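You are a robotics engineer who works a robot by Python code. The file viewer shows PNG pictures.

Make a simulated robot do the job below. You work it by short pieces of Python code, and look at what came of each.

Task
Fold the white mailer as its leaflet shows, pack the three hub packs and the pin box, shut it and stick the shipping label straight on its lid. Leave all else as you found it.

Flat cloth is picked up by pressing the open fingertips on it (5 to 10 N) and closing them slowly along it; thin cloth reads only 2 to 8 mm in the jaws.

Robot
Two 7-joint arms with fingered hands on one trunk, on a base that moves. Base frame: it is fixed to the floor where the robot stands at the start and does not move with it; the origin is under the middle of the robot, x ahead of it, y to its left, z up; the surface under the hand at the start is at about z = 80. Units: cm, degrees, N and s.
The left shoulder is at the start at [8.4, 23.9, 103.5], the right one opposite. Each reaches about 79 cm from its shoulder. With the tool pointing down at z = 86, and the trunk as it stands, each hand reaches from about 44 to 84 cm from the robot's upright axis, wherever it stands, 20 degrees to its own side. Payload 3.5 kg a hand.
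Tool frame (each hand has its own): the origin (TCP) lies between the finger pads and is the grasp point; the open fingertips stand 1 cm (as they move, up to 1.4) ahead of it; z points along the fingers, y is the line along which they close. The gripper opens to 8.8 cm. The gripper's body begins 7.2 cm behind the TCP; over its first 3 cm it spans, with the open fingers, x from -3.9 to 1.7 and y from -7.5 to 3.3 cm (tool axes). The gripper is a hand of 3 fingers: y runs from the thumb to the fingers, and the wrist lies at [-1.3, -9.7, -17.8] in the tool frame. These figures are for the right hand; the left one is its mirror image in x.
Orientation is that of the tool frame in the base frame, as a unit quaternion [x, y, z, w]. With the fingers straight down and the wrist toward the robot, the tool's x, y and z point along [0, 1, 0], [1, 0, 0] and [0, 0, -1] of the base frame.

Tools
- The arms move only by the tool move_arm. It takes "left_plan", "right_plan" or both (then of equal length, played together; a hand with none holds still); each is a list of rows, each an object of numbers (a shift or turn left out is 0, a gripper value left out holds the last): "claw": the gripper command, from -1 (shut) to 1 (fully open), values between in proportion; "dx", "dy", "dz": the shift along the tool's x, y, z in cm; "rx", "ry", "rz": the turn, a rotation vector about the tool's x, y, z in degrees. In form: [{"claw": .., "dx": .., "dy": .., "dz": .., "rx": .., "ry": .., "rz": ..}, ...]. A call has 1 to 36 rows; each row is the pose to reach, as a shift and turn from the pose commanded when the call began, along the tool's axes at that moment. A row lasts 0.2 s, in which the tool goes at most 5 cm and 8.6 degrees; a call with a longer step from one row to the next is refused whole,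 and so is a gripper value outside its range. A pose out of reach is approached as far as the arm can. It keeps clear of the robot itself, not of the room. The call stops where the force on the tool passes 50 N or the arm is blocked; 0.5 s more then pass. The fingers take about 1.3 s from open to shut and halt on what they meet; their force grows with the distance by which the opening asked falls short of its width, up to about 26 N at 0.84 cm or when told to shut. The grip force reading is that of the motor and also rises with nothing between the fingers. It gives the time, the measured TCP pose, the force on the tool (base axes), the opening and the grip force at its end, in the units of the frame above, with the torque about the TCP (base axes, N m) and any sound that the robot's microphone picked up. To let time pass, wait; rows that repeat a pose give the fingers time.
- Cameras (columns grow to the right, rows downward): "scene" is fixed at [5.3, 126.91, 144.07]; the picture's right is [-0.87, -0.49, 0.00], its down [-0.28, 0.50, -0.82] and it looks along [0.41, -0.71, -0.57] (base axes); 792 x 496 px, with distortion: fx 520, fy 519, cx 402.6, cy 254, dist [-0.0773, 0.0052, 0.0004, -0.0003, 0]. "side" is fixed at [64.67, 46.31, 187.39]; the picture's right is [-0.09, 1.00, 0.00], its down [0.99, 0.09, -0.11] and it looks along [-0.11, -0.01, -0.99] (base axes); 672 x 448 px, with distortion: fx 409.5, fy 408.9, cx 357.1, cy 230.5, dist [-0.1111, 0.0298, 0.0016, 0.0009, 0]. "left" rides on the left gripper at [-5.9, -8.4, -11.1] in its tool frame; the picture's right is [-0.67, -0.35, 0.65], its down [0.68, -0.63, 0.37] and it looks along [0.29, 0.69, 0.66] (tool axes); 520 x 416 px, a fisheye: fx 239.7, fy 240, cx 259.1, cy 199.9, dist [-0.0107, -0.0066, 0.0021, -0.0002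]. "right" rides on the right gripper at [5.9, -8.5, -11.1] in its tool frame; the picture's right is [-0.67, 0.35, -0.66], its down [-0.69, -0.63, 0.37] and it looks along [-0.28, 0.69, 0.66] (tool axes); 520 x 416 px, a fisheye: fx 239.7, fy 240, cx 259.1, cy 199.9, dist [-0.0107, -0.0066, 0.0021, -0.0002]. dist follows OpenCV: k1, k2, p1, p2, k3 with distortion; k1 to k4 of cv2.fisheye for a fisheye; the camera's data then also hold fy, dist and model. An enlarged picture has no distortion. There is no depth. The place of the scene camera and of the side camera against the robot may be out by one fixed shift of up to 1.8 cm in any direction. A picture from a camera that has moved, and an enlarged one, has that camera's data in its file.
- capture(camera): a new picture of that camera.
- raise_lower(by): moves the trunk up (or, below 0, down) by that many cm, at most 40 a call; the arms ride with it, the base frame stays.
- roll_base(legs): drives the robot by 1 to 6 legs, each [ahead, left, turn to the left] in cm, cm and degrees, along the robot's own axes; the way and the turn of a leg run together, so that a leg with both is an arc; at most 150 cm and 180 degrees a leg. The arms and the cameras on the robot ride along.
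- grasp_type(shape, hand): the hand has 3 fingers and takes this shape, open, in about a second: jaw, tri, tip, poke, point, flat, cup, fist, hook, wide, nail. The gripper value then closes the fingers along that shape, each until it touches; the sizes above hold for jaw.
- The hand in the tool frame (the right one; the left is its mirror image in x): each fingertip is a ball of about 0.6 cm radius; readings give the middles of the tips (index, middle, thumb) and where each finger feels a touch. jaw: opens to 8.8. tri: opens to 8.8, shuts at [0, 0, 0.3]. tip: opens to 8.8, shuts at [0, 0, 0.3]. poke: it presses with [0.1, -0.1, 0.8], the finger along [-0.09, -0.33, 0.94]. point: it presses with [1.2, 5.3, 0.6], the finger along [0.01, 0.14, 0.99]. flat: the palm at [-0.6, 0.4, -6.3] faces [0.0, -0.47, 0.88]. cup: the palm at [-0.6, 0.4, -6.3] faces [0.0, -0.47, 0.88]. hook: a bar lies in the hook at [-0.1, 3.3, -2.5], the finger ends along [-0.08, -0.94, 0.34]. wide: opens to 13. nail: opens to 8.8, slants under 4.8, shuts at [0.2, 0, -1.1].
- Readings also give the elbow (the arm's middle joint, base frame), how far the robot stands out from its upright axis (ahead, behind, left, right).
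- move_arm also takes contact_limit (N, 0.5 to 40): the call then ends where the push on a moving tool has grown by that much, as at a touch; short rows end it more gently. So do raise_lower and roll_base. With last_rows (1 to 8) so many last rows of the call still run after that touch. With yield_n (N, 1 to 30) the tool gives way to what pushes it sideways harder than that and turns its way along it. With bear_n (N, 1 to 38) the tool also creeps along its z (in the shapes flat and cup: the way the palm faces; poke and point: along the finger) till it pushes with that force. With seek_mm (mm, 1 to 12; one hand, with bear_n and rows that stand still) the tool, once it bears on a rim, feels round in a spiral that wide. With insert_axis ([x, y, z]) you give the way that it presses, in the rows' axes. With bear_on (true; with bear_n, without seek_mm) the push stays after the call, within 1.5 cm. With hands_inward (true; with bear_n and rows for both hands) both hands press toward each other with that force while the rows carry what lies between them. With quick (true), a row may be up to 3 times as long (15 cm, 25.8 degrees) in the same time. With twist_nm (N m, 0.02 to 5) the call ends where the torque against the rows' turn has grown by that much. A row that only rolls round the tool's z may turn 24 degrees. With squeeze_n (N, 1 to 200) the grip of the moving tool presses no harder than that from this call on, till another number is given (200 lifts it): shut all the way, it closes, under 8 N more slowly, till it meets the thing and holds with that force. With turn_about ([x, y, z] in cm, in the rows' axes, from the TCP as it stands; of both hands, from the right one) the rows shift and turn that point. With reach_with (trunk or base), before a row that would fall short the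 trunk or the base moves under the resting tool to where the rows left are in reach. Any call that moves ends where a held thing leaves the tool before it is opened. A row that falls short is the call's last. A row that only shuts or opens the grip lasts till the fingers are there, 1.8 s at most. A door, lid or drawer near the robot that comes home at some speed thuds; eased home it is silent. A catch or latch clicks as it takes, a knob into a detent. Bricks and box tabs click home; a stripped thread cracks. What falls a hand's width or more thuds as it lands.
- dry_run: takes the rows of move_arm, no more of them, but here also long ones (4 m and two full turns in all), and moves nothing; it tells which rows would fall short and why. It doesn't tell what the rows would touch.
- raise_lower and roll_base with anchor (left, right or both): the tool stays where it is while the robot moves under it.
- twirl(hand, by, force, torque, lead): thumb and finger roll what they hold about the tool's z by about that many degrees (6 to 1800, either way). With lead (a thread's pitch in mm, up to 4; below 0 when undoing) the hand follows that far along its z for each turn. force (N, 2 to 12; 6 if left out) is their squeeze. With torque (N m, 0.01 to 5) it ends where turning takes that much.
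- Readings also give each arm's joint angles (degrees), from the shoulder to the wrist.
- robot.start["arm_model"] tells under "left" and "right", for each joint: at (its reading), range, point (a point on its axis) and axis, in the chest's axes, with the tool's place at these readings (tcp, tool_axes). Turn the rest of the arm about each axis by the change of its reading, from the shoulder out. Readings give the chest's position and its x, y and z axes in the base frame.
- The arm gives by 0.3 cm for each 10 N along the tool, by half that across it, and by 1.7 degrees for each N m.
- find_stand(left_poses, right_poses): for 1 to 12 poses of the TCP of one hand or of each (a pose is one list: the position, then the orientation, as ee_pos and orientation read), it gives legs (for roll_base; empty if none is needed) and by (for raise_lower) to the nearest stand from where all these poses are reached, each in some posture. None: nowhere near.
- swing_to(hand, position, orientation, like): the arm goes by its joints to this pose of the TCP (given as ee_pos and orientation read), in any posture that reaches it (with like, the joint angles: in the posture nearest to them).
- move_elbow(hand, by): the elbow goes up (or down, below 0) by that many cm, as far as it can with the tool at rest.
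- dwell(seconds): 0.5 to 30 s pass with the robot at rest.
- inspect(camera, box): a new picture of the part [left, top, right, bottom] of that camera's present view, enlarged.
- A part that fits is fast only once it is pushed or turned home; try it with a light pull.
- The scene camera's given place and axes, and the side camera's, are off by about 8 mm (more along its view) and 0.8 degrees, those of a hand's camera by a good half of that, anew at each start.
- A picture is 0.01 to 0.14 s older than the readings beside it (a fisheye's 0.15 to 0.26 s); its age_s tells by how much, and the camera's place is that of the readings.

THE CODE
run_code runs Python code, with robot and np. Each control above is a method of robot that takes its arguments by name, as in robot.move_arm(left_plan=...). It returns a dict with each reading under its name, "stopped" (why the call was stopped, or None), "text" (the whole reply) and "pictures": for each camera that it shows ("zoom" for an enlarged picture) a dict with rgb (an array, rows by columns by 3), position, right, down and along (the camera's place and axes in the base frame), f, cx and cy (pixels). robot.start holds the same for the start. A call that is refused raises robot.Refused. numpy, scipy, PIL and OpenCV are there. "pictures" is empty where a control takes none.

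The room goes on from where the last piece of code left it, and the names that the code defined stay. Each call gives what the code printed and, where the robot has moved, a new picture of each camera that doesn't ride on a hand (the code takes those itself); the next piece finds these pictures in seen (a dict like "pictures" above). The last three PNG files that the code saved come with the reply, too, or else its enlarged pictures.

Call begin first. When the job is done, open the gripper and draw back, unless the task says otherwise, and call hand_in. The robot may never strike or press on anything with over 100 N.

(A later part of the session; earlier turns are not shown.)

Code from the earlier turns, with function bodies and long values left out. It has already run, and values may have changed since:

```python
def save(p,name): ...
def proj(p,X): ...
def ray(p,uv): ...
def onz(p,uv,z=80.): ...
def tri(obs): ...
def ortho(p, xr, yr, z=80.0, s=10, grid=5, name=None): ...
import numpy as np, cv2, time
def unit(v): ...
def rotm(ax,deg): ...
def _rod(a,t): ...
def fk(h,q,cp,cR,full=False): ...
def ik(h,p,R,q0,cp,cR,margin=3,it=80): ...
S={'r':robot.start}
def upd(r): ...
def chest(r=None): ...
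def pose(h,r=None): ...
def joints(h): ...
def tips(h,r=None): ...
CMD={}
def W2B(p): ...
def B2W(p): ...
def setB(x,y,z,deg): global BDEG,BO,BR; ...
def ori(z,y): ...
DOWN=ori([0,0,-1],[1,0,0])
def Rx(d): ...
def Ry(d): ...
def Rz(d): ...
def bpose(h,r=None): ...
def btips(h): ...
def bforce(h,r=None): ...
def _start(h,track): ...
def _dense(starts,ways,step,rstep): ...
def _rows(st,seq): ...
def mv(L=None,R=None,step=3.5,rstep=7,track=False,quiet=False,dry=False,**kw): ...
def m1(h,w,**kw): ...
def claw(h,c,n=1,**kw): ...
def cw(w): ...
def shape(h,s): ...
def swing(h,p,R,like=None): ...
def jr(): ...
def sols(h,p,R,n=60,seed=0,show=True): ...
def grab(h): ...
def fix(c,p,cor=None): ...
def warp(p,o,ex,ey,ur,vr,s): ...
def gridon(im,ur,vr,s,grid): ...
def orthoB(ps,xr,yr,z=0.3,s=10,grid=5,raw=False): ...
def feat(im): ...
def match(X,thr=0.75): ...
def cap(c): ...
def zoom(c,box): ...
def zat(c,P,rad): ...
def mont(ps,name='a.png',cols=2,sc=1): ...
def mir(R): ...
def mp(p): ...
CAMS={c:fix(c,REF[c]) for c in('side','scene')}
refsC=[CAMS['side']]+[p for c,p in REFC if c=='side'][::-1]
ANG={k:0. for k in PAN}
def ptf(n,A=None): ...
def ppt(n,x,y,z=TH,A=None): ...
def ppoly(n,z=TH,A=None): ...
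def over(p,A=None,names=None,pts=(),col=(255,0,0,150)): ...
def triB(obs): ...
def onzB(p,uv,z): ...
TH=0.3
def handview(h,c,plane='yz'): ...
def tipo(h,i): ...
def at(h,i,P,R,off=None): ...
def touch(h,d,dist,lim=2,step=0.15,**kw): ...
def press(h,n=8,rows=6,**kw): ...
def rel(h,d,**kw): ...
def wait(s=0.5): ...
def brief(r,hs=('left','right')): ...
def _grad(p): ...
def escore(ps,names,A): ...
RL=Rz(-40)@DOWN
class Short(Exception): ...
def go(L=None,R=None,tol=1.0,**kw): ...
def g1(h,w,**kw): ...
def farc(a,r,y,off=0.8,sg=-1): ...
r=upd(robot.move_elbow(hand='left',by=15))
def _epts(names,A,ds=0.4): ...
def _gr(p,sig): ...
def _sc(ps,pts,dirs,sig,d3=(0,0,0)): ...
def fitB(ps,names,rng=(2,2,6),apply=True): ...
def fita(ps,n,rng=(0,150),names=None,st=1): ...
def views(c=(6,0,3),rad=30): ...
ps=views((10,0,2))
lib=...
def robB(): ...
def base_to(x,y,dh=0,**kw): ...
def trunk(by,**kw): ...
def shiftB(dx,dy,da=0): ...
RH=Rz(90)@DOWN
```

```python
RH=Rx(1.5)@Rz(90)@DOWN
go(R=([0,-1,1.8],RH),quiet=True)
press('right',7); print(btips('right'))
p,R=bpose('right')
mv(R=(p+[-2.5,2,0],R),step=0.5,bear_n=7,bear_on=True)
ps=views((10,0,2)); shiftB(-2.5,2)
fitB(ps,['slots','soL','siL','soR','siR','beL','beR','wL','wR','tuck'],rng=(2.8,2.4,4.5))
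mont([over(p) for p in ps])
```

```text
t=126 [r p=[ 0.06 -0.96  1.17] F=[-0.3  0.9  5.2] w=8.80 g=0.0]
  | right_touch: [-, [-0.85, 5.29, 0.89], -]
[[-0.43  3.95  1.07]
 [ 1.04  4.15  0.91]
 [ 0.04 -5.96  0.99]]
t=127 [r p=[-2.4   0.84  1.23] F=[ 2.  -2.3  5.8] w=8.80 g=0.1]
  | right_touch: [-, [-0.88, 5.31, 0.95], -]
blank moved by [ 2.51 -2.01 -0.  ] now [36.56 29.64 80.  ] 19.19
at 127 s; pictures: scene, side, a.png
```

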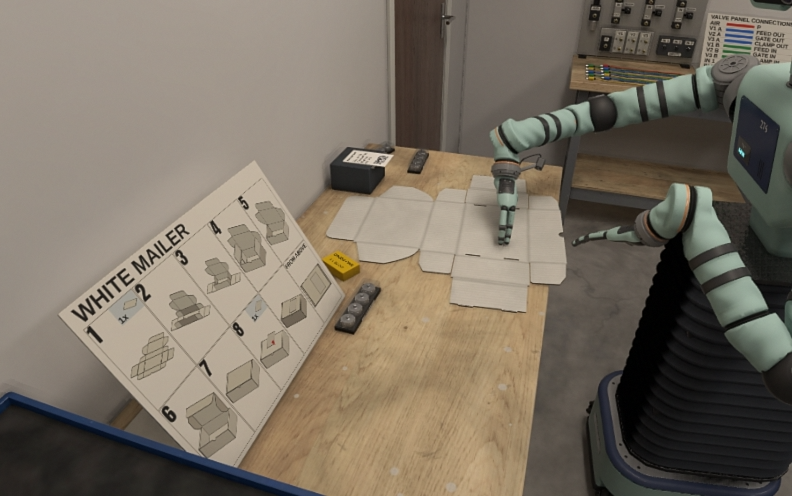

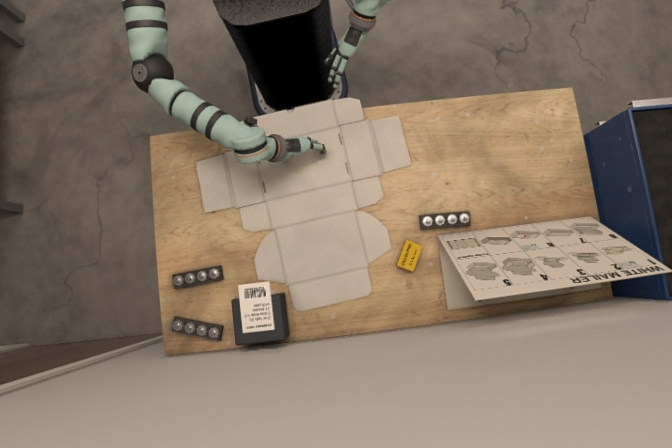

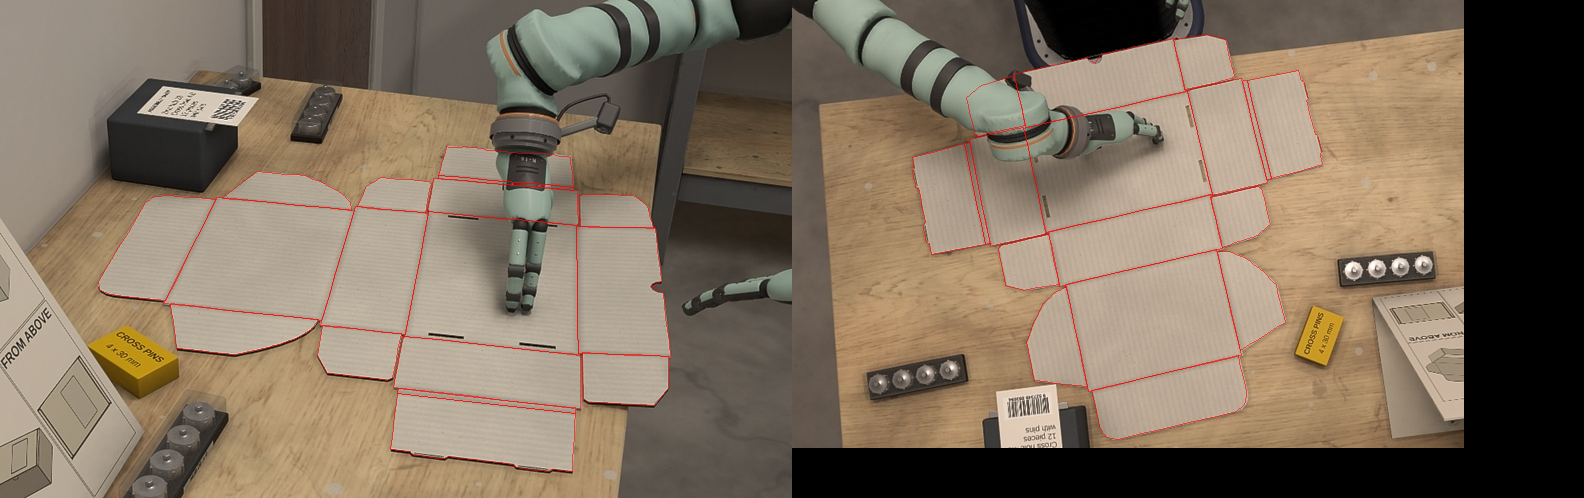

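```python
rel('right',[0,0,4],quiet=True)
r=shape('right','wide'); r=claw('right',1); wait(); print(S['r']['right_fingertips'])
t=np.array(S['r']['right_fingertips']); 
def level(h,R0,idx=(1,2)):
    """turn R0 about the tool's x so that the two tips stand equally high"""
    t=np.array(S['r'][h+'_fingertips']); d=t[idx[0]]-t[idx[1]]; a=np.degrees(np.arctan2(d[2],d[1])); return R0@Rx(a)
RH=level('right',Rz(90)@DOWN); print(t@RH.T)
zt=(t@RH.T)[:,2].min()
go(R=([0,-1,1.5-zt],RH),quiet=True)
press('right',7); print(btips('right'))
mont([zat('scene',[0,0,4],10),cap('right')])
```

```text
[[0.47, 7.11, -1.2], [-0.85, 7.08, -1.16], [-0.02, -7.12, -1.24]]
[[-0.47  7.12  1.16]
 [ 0.85  7.09  1.12]
 [ 0.02 -7.11  1.28]]
t=133 [r p=[-0.   -0.88 -0.41] F=[-0.  -2.2  6.8] w=12.99 g=0.0]
  | right_touch: [-, [-0.77, 7.54, -0.6], [-0.03, -7.13, -0.76]]
[[-0.48  6.22  0.83]
 [ 0.96  6.28  0.85]
 [ 0.02 -8.01  0.79]]
at 133 s; pictures: scene, side, a.png
```

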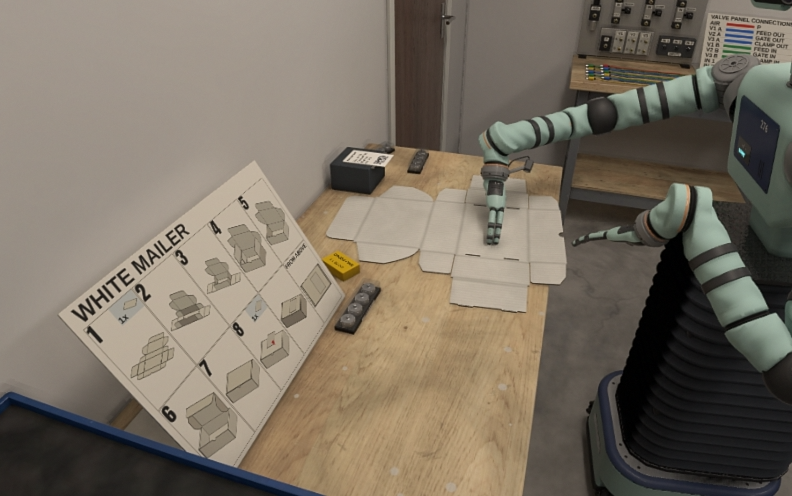

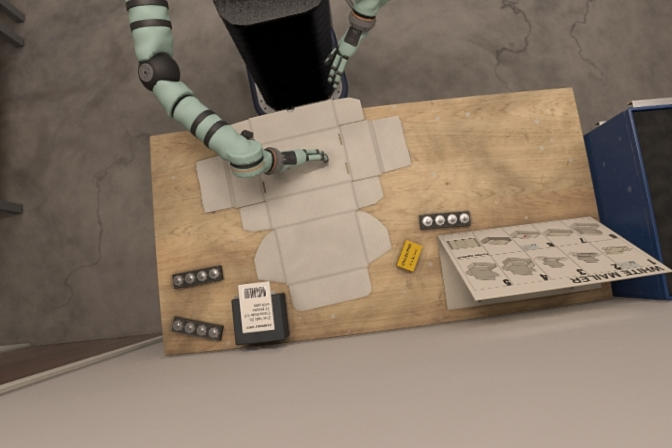

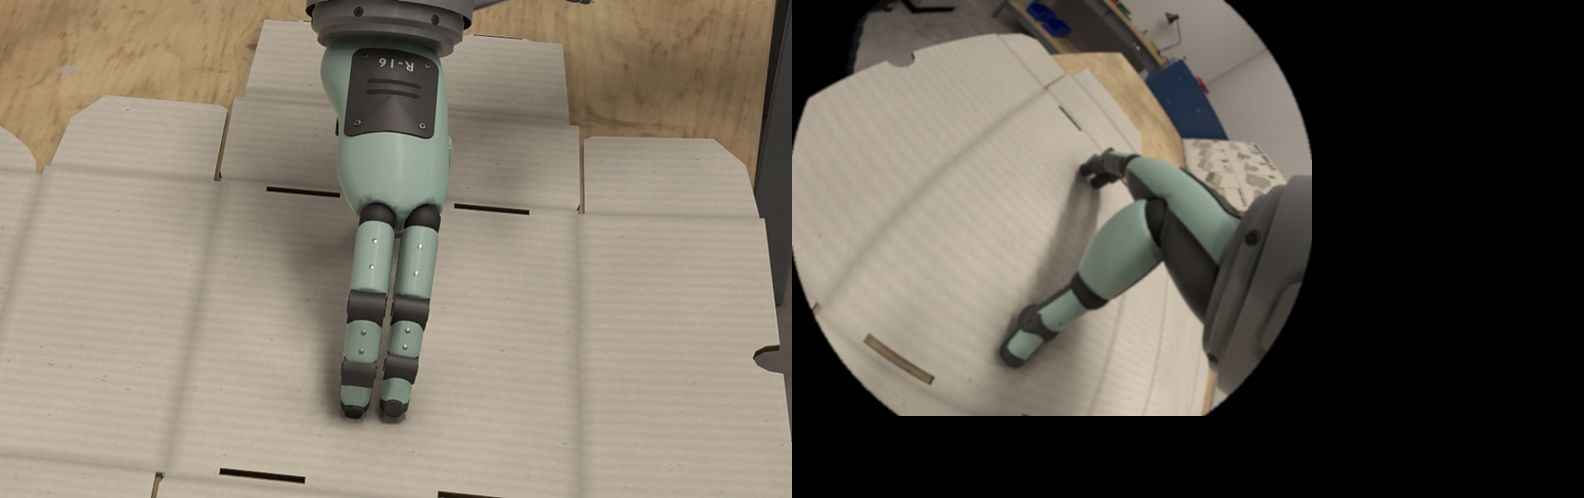

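```python
p,R=bpose('right')
mv(R=(p+[-2.5,2,0],R),step=0.5,bear_n=7,bear_on=True)
ps=views((10,0,2)); shiftB(-1.2,1)
FLAT=['slots','soL','siL','soR','siR','beL','beR','wL','wR','tuck']
fitB(ps,FLAT,rng=(2.0,2.0,6))
mont([over(p) for p in ps])
```

```text
t=134 [r p=[-2.54  1.04 -0.3 ] F=[ 2.7 -1.   7.4] w=12.99 g=0.2]
  | right_touch: [-, [-0.8, 7.42, -0.62], [-0.03, -7.07, -0.75]]
blank moved by [ 1.16 -0.97  0.  ] now [36.51 29.66 80.  ] 19.19
at 134 s; pictures: scene, side, a.png
```

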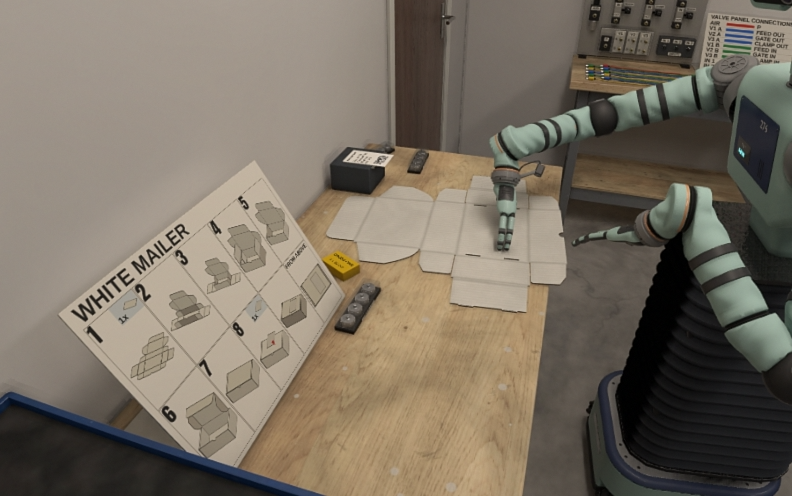

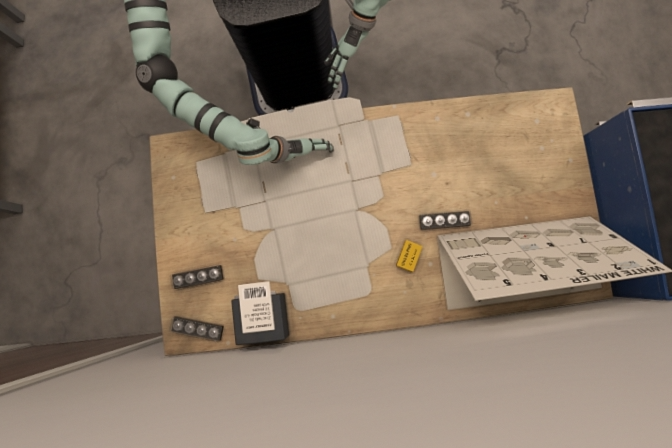

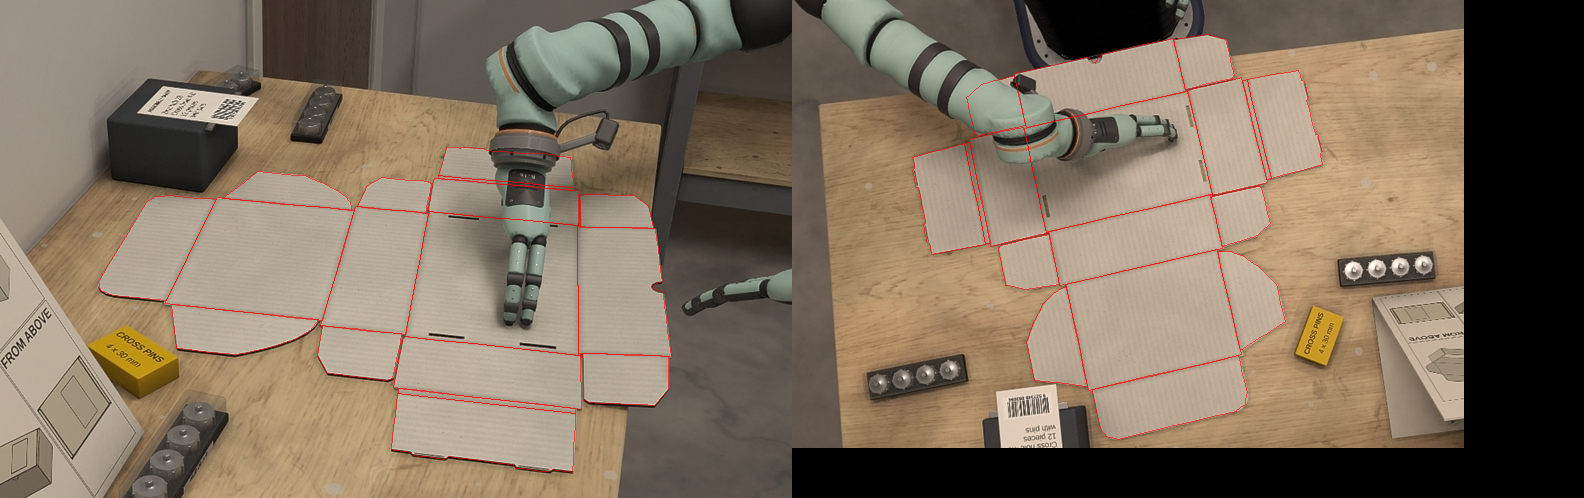

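```python
HOLD=RH.copy()
rel('right',[0,0,1.5],quiet=True); go(R=[([0.8,0,1.0],HOLD),([0.8,0,0.1],HOLD)],quiet=True); press('right',18)
RL=Rz(-55)@DOWN
p,R=at('left',1,[-18,4,6],RL); s=sols('left',p,R)
p2,R2=at('left',1,[-14.6,3,-1.8],RL); s2=sols('left',p2,R2)
p2,R2=at('left',1,farc(120,6.3,1),RL); s2=sols('left',p2,R2)
jr()
orthoB(ps[1],(-22,0),(-25,25),z=0,s=16,grid=2).save('a.png')
```

```text
t=138 [r p=[ 0.89 -0.11 -0.49] F=[-0.3 -4.7 18. ] w=12.99 g=0.1]
  | right_touch: [-, [-0.72, 7.61, -0.7], [0.01, -7.14, -0.9]]
  6 [  13.  -15.   -4.  138.   81. -157.   26.] elbow [-49.  17.   2.]
  5 [  21.   25.  -21.  139.   79. -118.   39.] elbow [-43.  36.   4.]
  4 [ 123.   51. -139.  140.    9.  -38.  124.] elbow [-25.  35.  46.]
  4 [  50.   61.  -55.  140. -155.   75. -168.] elbow [-34.  48.  20.]
  4 [ 17.   9. -14. 138. 160. 135. 113.] elbow [-46.  29.   2.]
  3 [ 100.   65. -113.  141.   39.  -45.   85.] elbow [-27.  44.  38.]
  3 [ 71.  67. -80. 141.  58. -60.  64.] elbow [-31.  47.  29.]
  3 [ 13. -20.  -2. 138. 119. 160.  63.] elbow [-49.  15.   3.]
  3 [  95.   66. -107.  141. -161.   47. -125.] elbow [-28.  45.  36.]
  21 [  12.    4.  -13.  123.   62. -112.    8.] elbow [-49.  27.   1.]
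  19 [  99.   51. -124.  125.   17.  -37.  102.] elbow [-24.  38.  35.]
  7 [  56.   57.  -74.  125. -157.   56. -159.] elbow [-32.  46.  21.]
  4 [ 114.   38. -143.  124.   -6.  -38.  141.] elbow [-22.  30.  40.]
  4 [ 111.   42. -138.  124.  160.   37.  -68.] elbow [-22.  33.  39.]
  3 [ 10.  -5.  -8. 123. 161. 117. 103.] elbow [-50.  22.   1.]
  3 [  32.   44.  -44.  124. -161.   77.  169.] elbow [-39.  43.  10.]
  32 [ 107.   54. -114.  112.   63.  -25.   57.] elbow [-24.  38.  39.]
  31 [ 108.   53. -116.  112. -130.   23. -133.] elbow [-24.  37.  40.]
  30 [  36.    7.  -10.  110.   74. -120.   21.] elbow [-36.  27.   5.]
  14 [ 121.   45. -133.  111.   26.  -12.   98.] elbow [-24.  33.  44.]
  10 [  84.   57.  -85.  112. -129.   46. -162.] elbow [-26.  42.  31.]
  10 [  47.   36.  -35.  111. -154.   90.  157.] elbow [-31.  39.  13.]
  7 [ 120.   46. -132.  111. -157.   13.  -92.] elbow [-24.  33.  44.]
  5 [ 35. -18.   8. 110. 138. 137.  84.] elbow [-39.  15.   6.]
  4 [ 127.   38. -143.  111.  -24.  -13.  156.] elbow [-24.  29.  47.]
  3 [ 126.   40. -140.  111.  161.   12.  -43.] elbow [-24.  30.  46.]
left [  18.6   45.1  -17.8  144.3   76.9 -104.2   50.7] elbow [-44.44  45.87   9.46]
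right [ 73.   22.4 -50.5  49.5 115.  -78.4 -40.6] elbow [-22.79 -24.51  20.39]
at 138 s; pictures: scene, side, a.png
```

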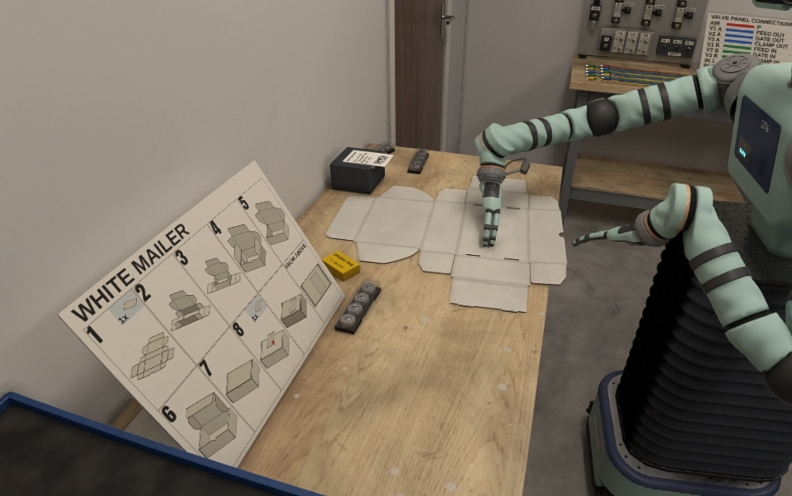

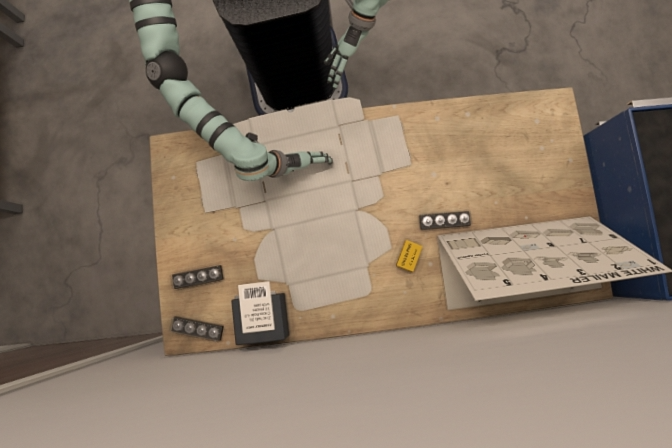

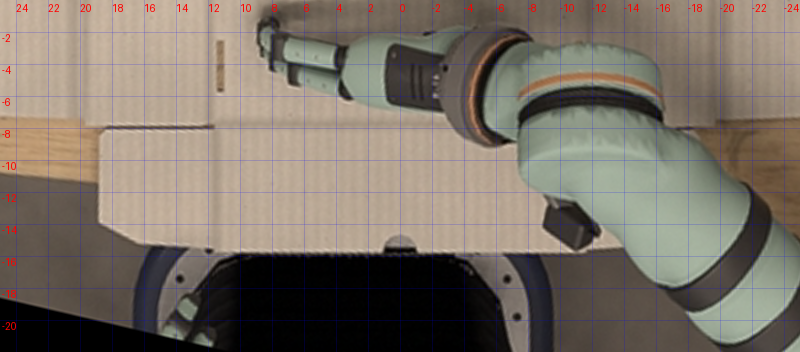

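```python
go(L=[at('left',1,[-18.5,7,2.5],RL)])
r=upd(robot.move_elbow(hand='left',by=12)); brief(r,['left']); jr()
go(L=[at('left',1,[-17.8,4,-1.6],RL),at('left',1,[-14.6,4,-1.6],RL)],step=1.5)
def arcto(a0,a1,y=2,r=6.3,R=None,st=8):
    al=np.linspace(a0,a1,int(np.ceil(abs(a1-a0)/st))+1)
    return [at('left',1,farc(a,r,y),RL if R is None else R) for a in al]
go(L=[at('left',1,[-14.5,4,1.3],RL)]+arcto(28,45,3),step=0.8); wait(1); print(bforce('left'))
go(L=arcto(45,90,2),step=0.8); wait(1); print(bforce('left'),btips('left')[1])
FW=['front','feL','feR']
ps=views((-4,0,3),22); print('held',fita(ps,'front',names=FW)); o=[over(p) for p in ps]
go(L=arcto(90,25,2)+[at('left',1,[-18,3,3],RL)],step=1.2); wait(1)
ps=views((-4,0,3),22); print('free',fita(ps,'front',names=FW))
mont(o+[over(p) for p in ps])
```

```text
t=139 [l p=[-24.4   13.83   1.  ] F=[0.2 0.  0. ] w=8.06 g=0.1]
  | right_touch: [-, [-0.77, 7.61, -0.61], [-0.04, -7.11, -0.72]]
t=140 [l p=[-24.41  13.85   0.95] F=[-1.2  0.7  0.3] w=8.06 g=0.1]
  | right_touch: [-, [-0.85, 7.41, -0.54], [-0.01, -7.08, -0.89]]
left [ 39.6  64.  -53.3 139.5  62.1 -68.   44.9] elbow [-37.67  50.1   19.27]
right [ 73.   22.3 -50.4  49.3 115.2 -78.3 -40.9] elbow [-22.71 -24.39  19.98]
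t=142 [l p=[-20.51  10.84  -3.42] F=[-1.6 -0.5 -0.9] w=8.06 g=0.0]
  | left_touch: [-, [1.24, 7.18, -4.1], -] | right_touch: [-, [-0.8, 7.48, -0.56], [0.0, -7.08, -0.92]]
t=145 [l p=[-18.38   9.63   2.17] F=[-2.   1.8 -2.9] w=8.06 g=0.0]
  | left_touch: [-, [1.4, 7.35, -3.48], -] | right_touch: [-, [-0.73, 7.54, -0.56], [-0.01, -7.14, -0.95]]
[-2.16 -1.05 -0.6 ]
t=149 [l p=[-14.29   9.02   4.4 ] F=[-3.9 -0.3 -1.6] w=8.06 g=0.1]
  | left_touch: [-, [1.23, 9.56, -1.7], -] | right_touch: [-, [-0.81, 7.52, -0.48], [0.04, -7.06, -0.85]]
[-2.86 -0.91 -1.  ] [-8.26  2.14  6.14]
held 93.0
t=154 [l p=[-23.76   9.97   1.4 ] F=[ 0.9 -0.   0.1] w=8.06 g=0.0]
  | right_touch: [-, [-0.83, 7.38, -0.6], [0.2, -6.97, -0.96]]
free 61.0
at 155 s; pictures: scene, side, a.png
```

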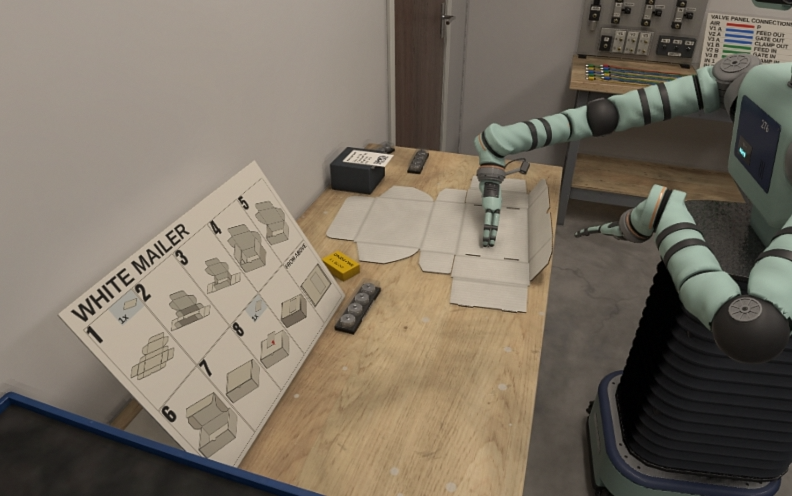

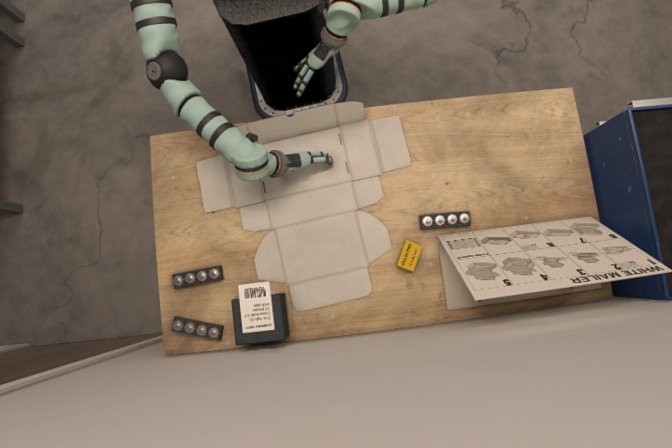

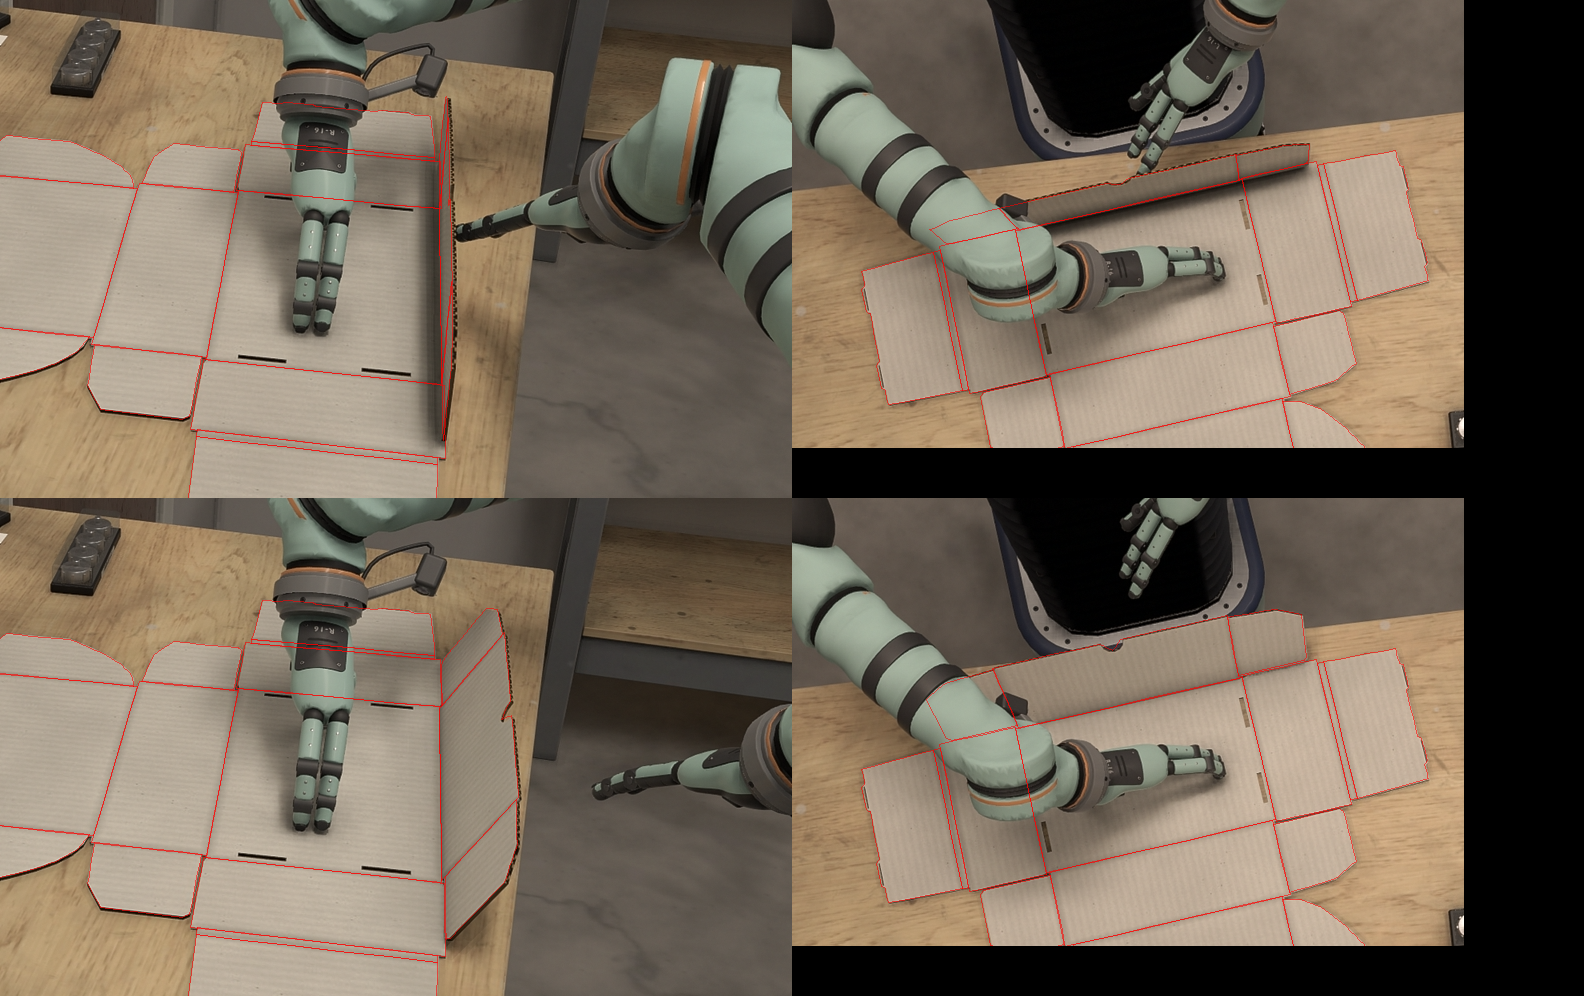

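```python
go(L=arcto(45,117,2),step=0.9); wait(1); print(bforce('left'),btips('left')[1])
ps=views((-4,0,3),22); print('held',fita(ps,'front',names=FW)); o=[over(p) for p in ps]
go(L=arcto(117,70,2)+[at('left',1,[-15,3,7],RL)],step=1.2); 
for t in(0.5,10,20):
    wait(t); ps=views((-4,0,3),22); print('free',fita(ps,'front',names=FW,st=0.5,rng=(60,110)))
mont(o+[over(p) for p in ps],sc=0.8)
```

```text
t=159 [l p=[-11.25   8.65   4.46] F=[-2.9  0.5 -0.1] w=8.06 g=0.1]
  | left_touch: [-, [1.28, 9.78, -1.83], -] | right_touch: [-, [-0.79, 7.48, -0.58], [0.2, -7.1, -0.94]]
[-2.95 -0.88  0.9 ] [-5.35  1.7   6.33]
held 115.0
t=162 [l p=[-21.01   9.99   5.15] F=[-0.8 -0.4 -0.5] w=8.06 g=0.0]
  | right_touch: [-, [-0.82, 7.54, -0.6], [0.2, -7.1, -0.94]]
free 80.0
free 80.0
free 80.0
at 193 s; pictures: scene, side, a.png
```

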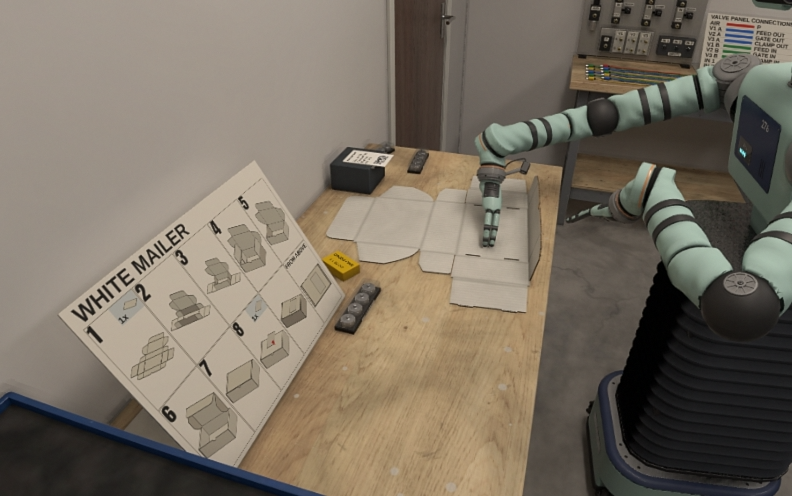

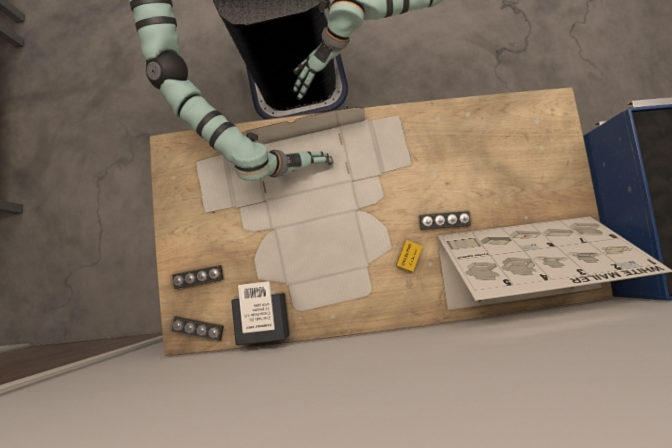

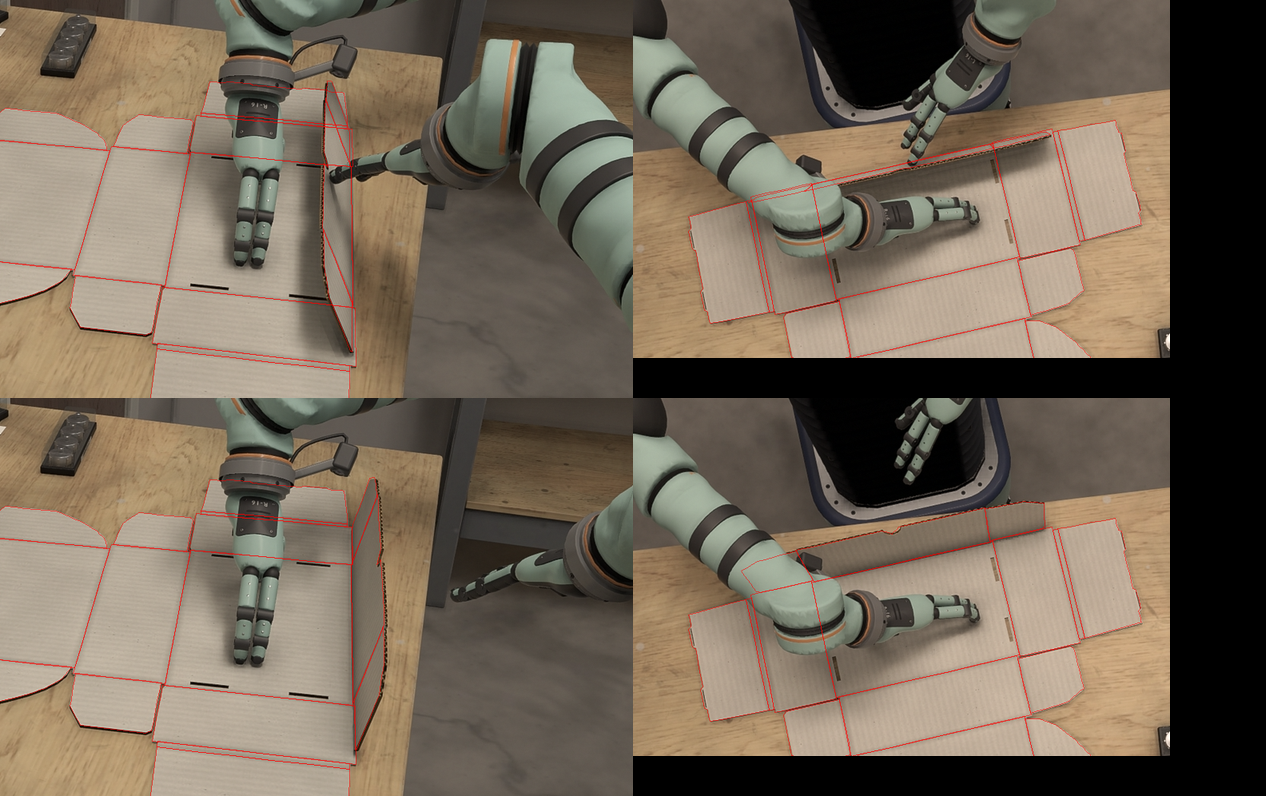

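```python
go(L=arcto(70,129,2),step=0.9); wait(1); print(bforce('left'),btips('left')[1])
ps=views((-4,0,3),22); print('held',fita(ps,'front',names=FW)); o=[over(p) for p in ps]
go(L=arcto(129,80,2)+[at('left',1,[-14,4,9],RL)],step=1.2); wait()
ps=views((-4,0,3),22); print('free',fita(ps,'front',names=FW,st=0.5,rng=(60,110)))
mont(o+[over(p) for p in ps],sc=0.7)
```

```text
t=196 [l p=[-10.04   8.66   4.2 ] F=[-4.5  0.3  0.9] w=8.06 g=0.2]
  | left_touch: [-, [1.02, 9.66, -1.74], -] | right_touch: [-, [-0.79, 7.52, -0.61], [0.2, -7.15, -0.94]]
[-2.51 -0.82  1.4 ] [-4.13  1.73  5.94]
held 126.0
t=200 [l p=[-19.88  10.74   7.46] F=[ 1.2 -0.3 -0.7] w=8.06 g=0.1]
  | right_touch: [-, [-0.85, 7.5, -0.58], [0.2, -7.05, -0.87]]
free 91.5
at 200 s; pictures: scene, side, a.png
```

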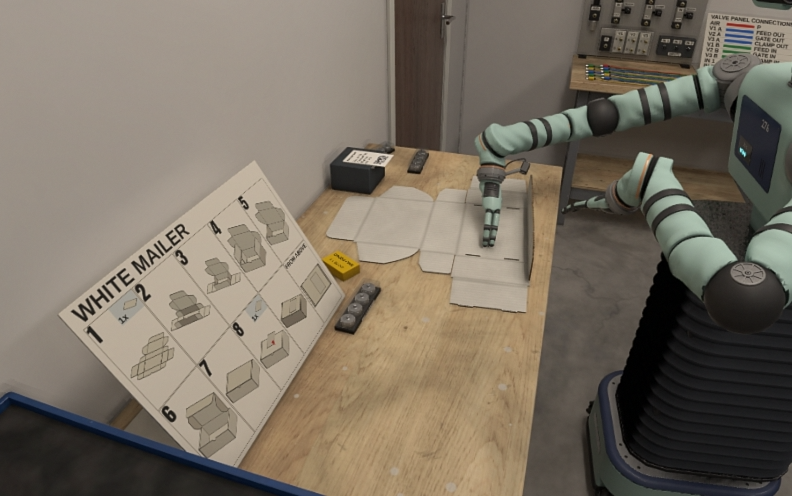

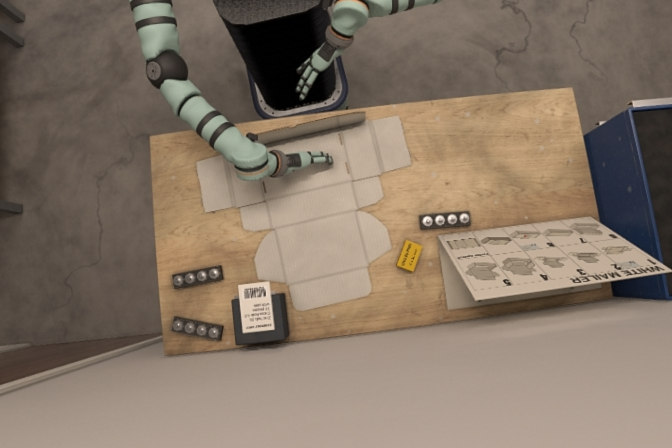

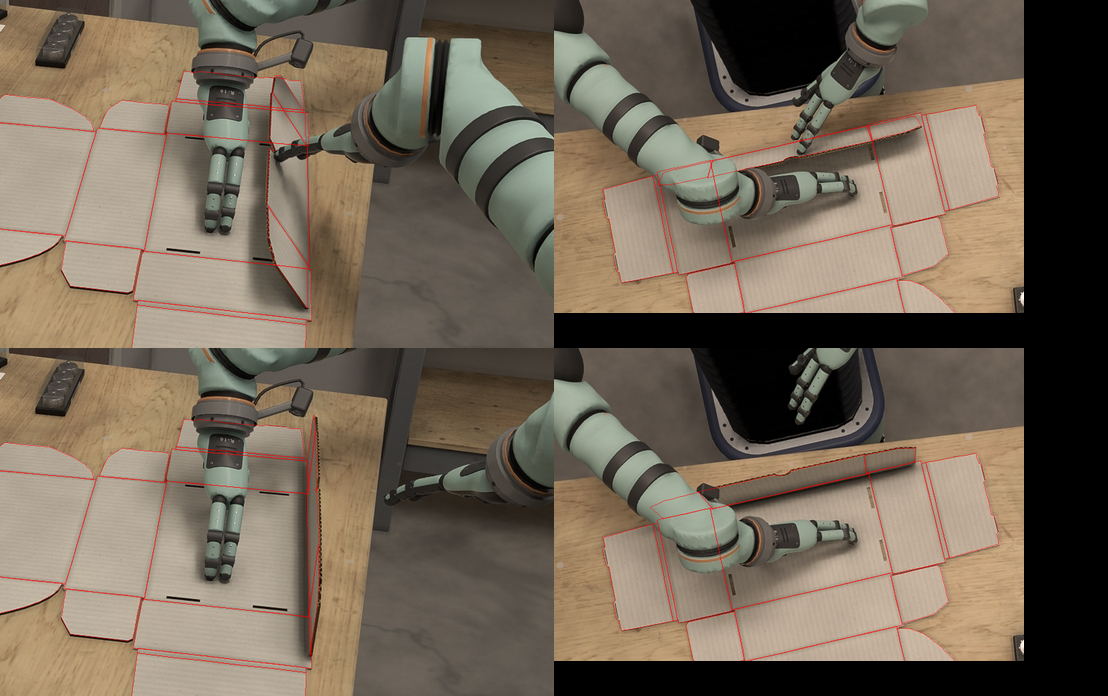

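```python
rel('right',[0,0,12]); go(L=at('left',1,[-16,24,14],RL),quiet=True)
shape('right','jaw'); claw('right',cw(4))
go(R=[([-4,-3,13],Rz(45)@DOWN),([-7.5,-3,12],DOWN)])
ps=views((10,0,2)); fitB(ps,FLAT,rng=(.8,.8,1.5))
# table edge from the side reference view
pe=[onzB(CAMS['side'],uv,0) for uv in ((153,135.5),(215,127),(440,101),(570,88))]; print(pe)
go(R=([-7.5,-3,5.6],DOWN),step=2)
r=claw('right',-1,squeeze_n=14); r=wait(); brief(r,['right']); print(btips('right'))
orthoB(refsC,(-22,0),(-44,50),z=0,s=12,grid=2).save('b.png')
mont([zat('scene',[-6,-3,6],10),cap('right')])
```

```text
t=202 [r p=[ 1.03  0.29 10.66] F=[-0.1 -0.2  0.1] w=12.84 g=0.1]
t=210 [r p=[-7.58 -2.99 11.94] F=[ 0.4  0.7 -0.1] w=3.99 g=0.0]
blank moved by [-0.    0.04 -0.06] now [36.5 29.7 80. ] 19.12
[array([-17.6 , -38.59,   0.  ]), array([-15.59, -21.12,  -0.  ]), array([-8.71, 40.  ,  0.  ]), array([-5.02, 77.28,  0.  ])]
t=211 [r p=[-7.47 -3.02  5.62] F=[-0.1  0.9 -0.9] w=3.99 g=0.1]
t=214 [r p=[-7.5  -3.01  5.63] F=[-0.8  0.7  0.3] w=0.26 g=13.8]
  | right_touch: [[0.46, 0.07, 0.14], [-0.89, 0.05, 0.3], [0.02, -0.2, 0.25]]
[[-7.09 -2.52  5.44]
 [-7.08 -3.83  5.3 ]
 [-8.13 -2.96  5.4 ]]
at 214 s; pictures: scene, side, b.png, a.png
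```

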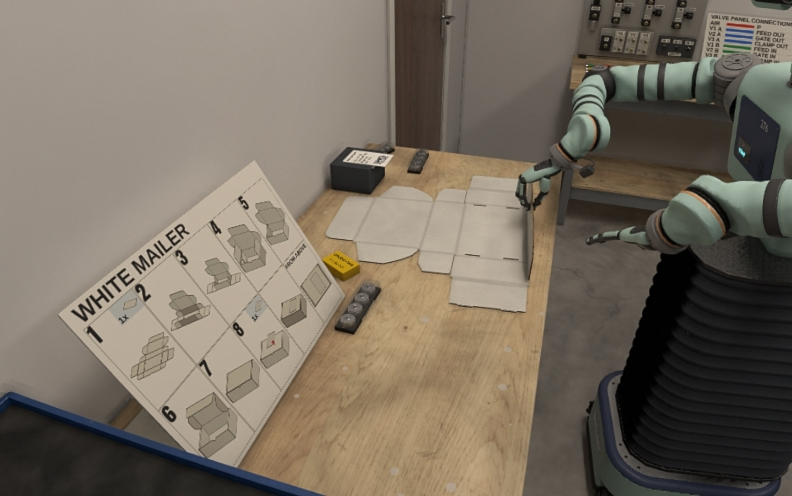

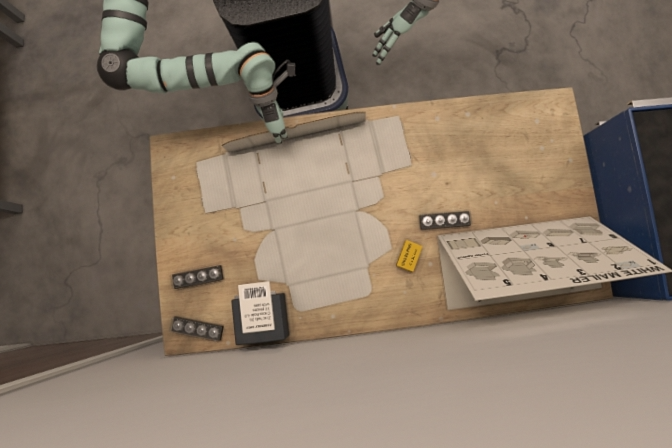

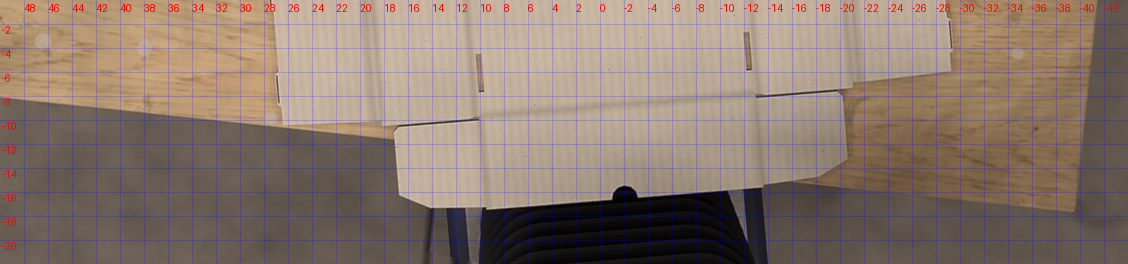

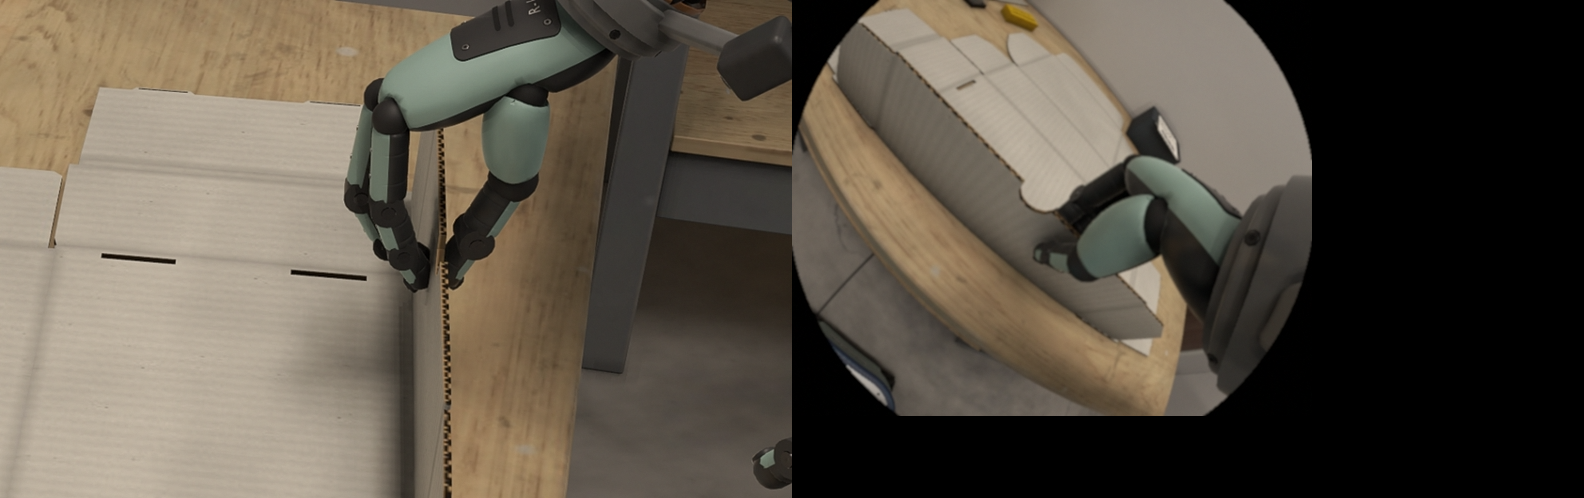

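```python
TO=B2W([-13.3,0,0]); TDEG=BDEG-6.2; TR=Rz(TDEG)
def W2T(p): return (np.asarray(p,float)-TO)@TR
def T2W(p): return np.asarray(p,float)@TR.T+TO
p,R=bpose('right')
w1=(p+[-6.5,0,0.3],R); w2=(Rz(-6.2)@p+[-6.8,-1,0.3],Rz(-6.2)@R); w3=(w2[0]-[0,0,0.3],w2[1])
go(R=[w1,w2,w3],step=0.8,rstep=1.2)
shiftB(-6.8,-1,-6.2)
ps=views((10,0,2)); fitB(ps,FLAT,rng=(1.2,1.2,4.5)); print(W2T(BO),BDEG-TDEG,fita(ps,'front',names=FW,st=0.5,rng=(60,110)))
mont([over(p) for p in ps])
```

```text
t=218 [r p=[-14.57  -3.31   5.63] F=[ 0.8 -0.6  0.1] w=0.16 g=13.4]
  | right_touch: [[0.36, 0.06, 0.27], [-0.91, 0.15, 0.31], [-0.03, -0.15, 0.2]]
blank moved by [-0.1   0.55  4.87] now [30.19 27.03 80.  ] 17.8
[6.47 0.25 0.  ] 4.874005214648157 109.5
at 218 s; pictures: scene, side, a.png
```

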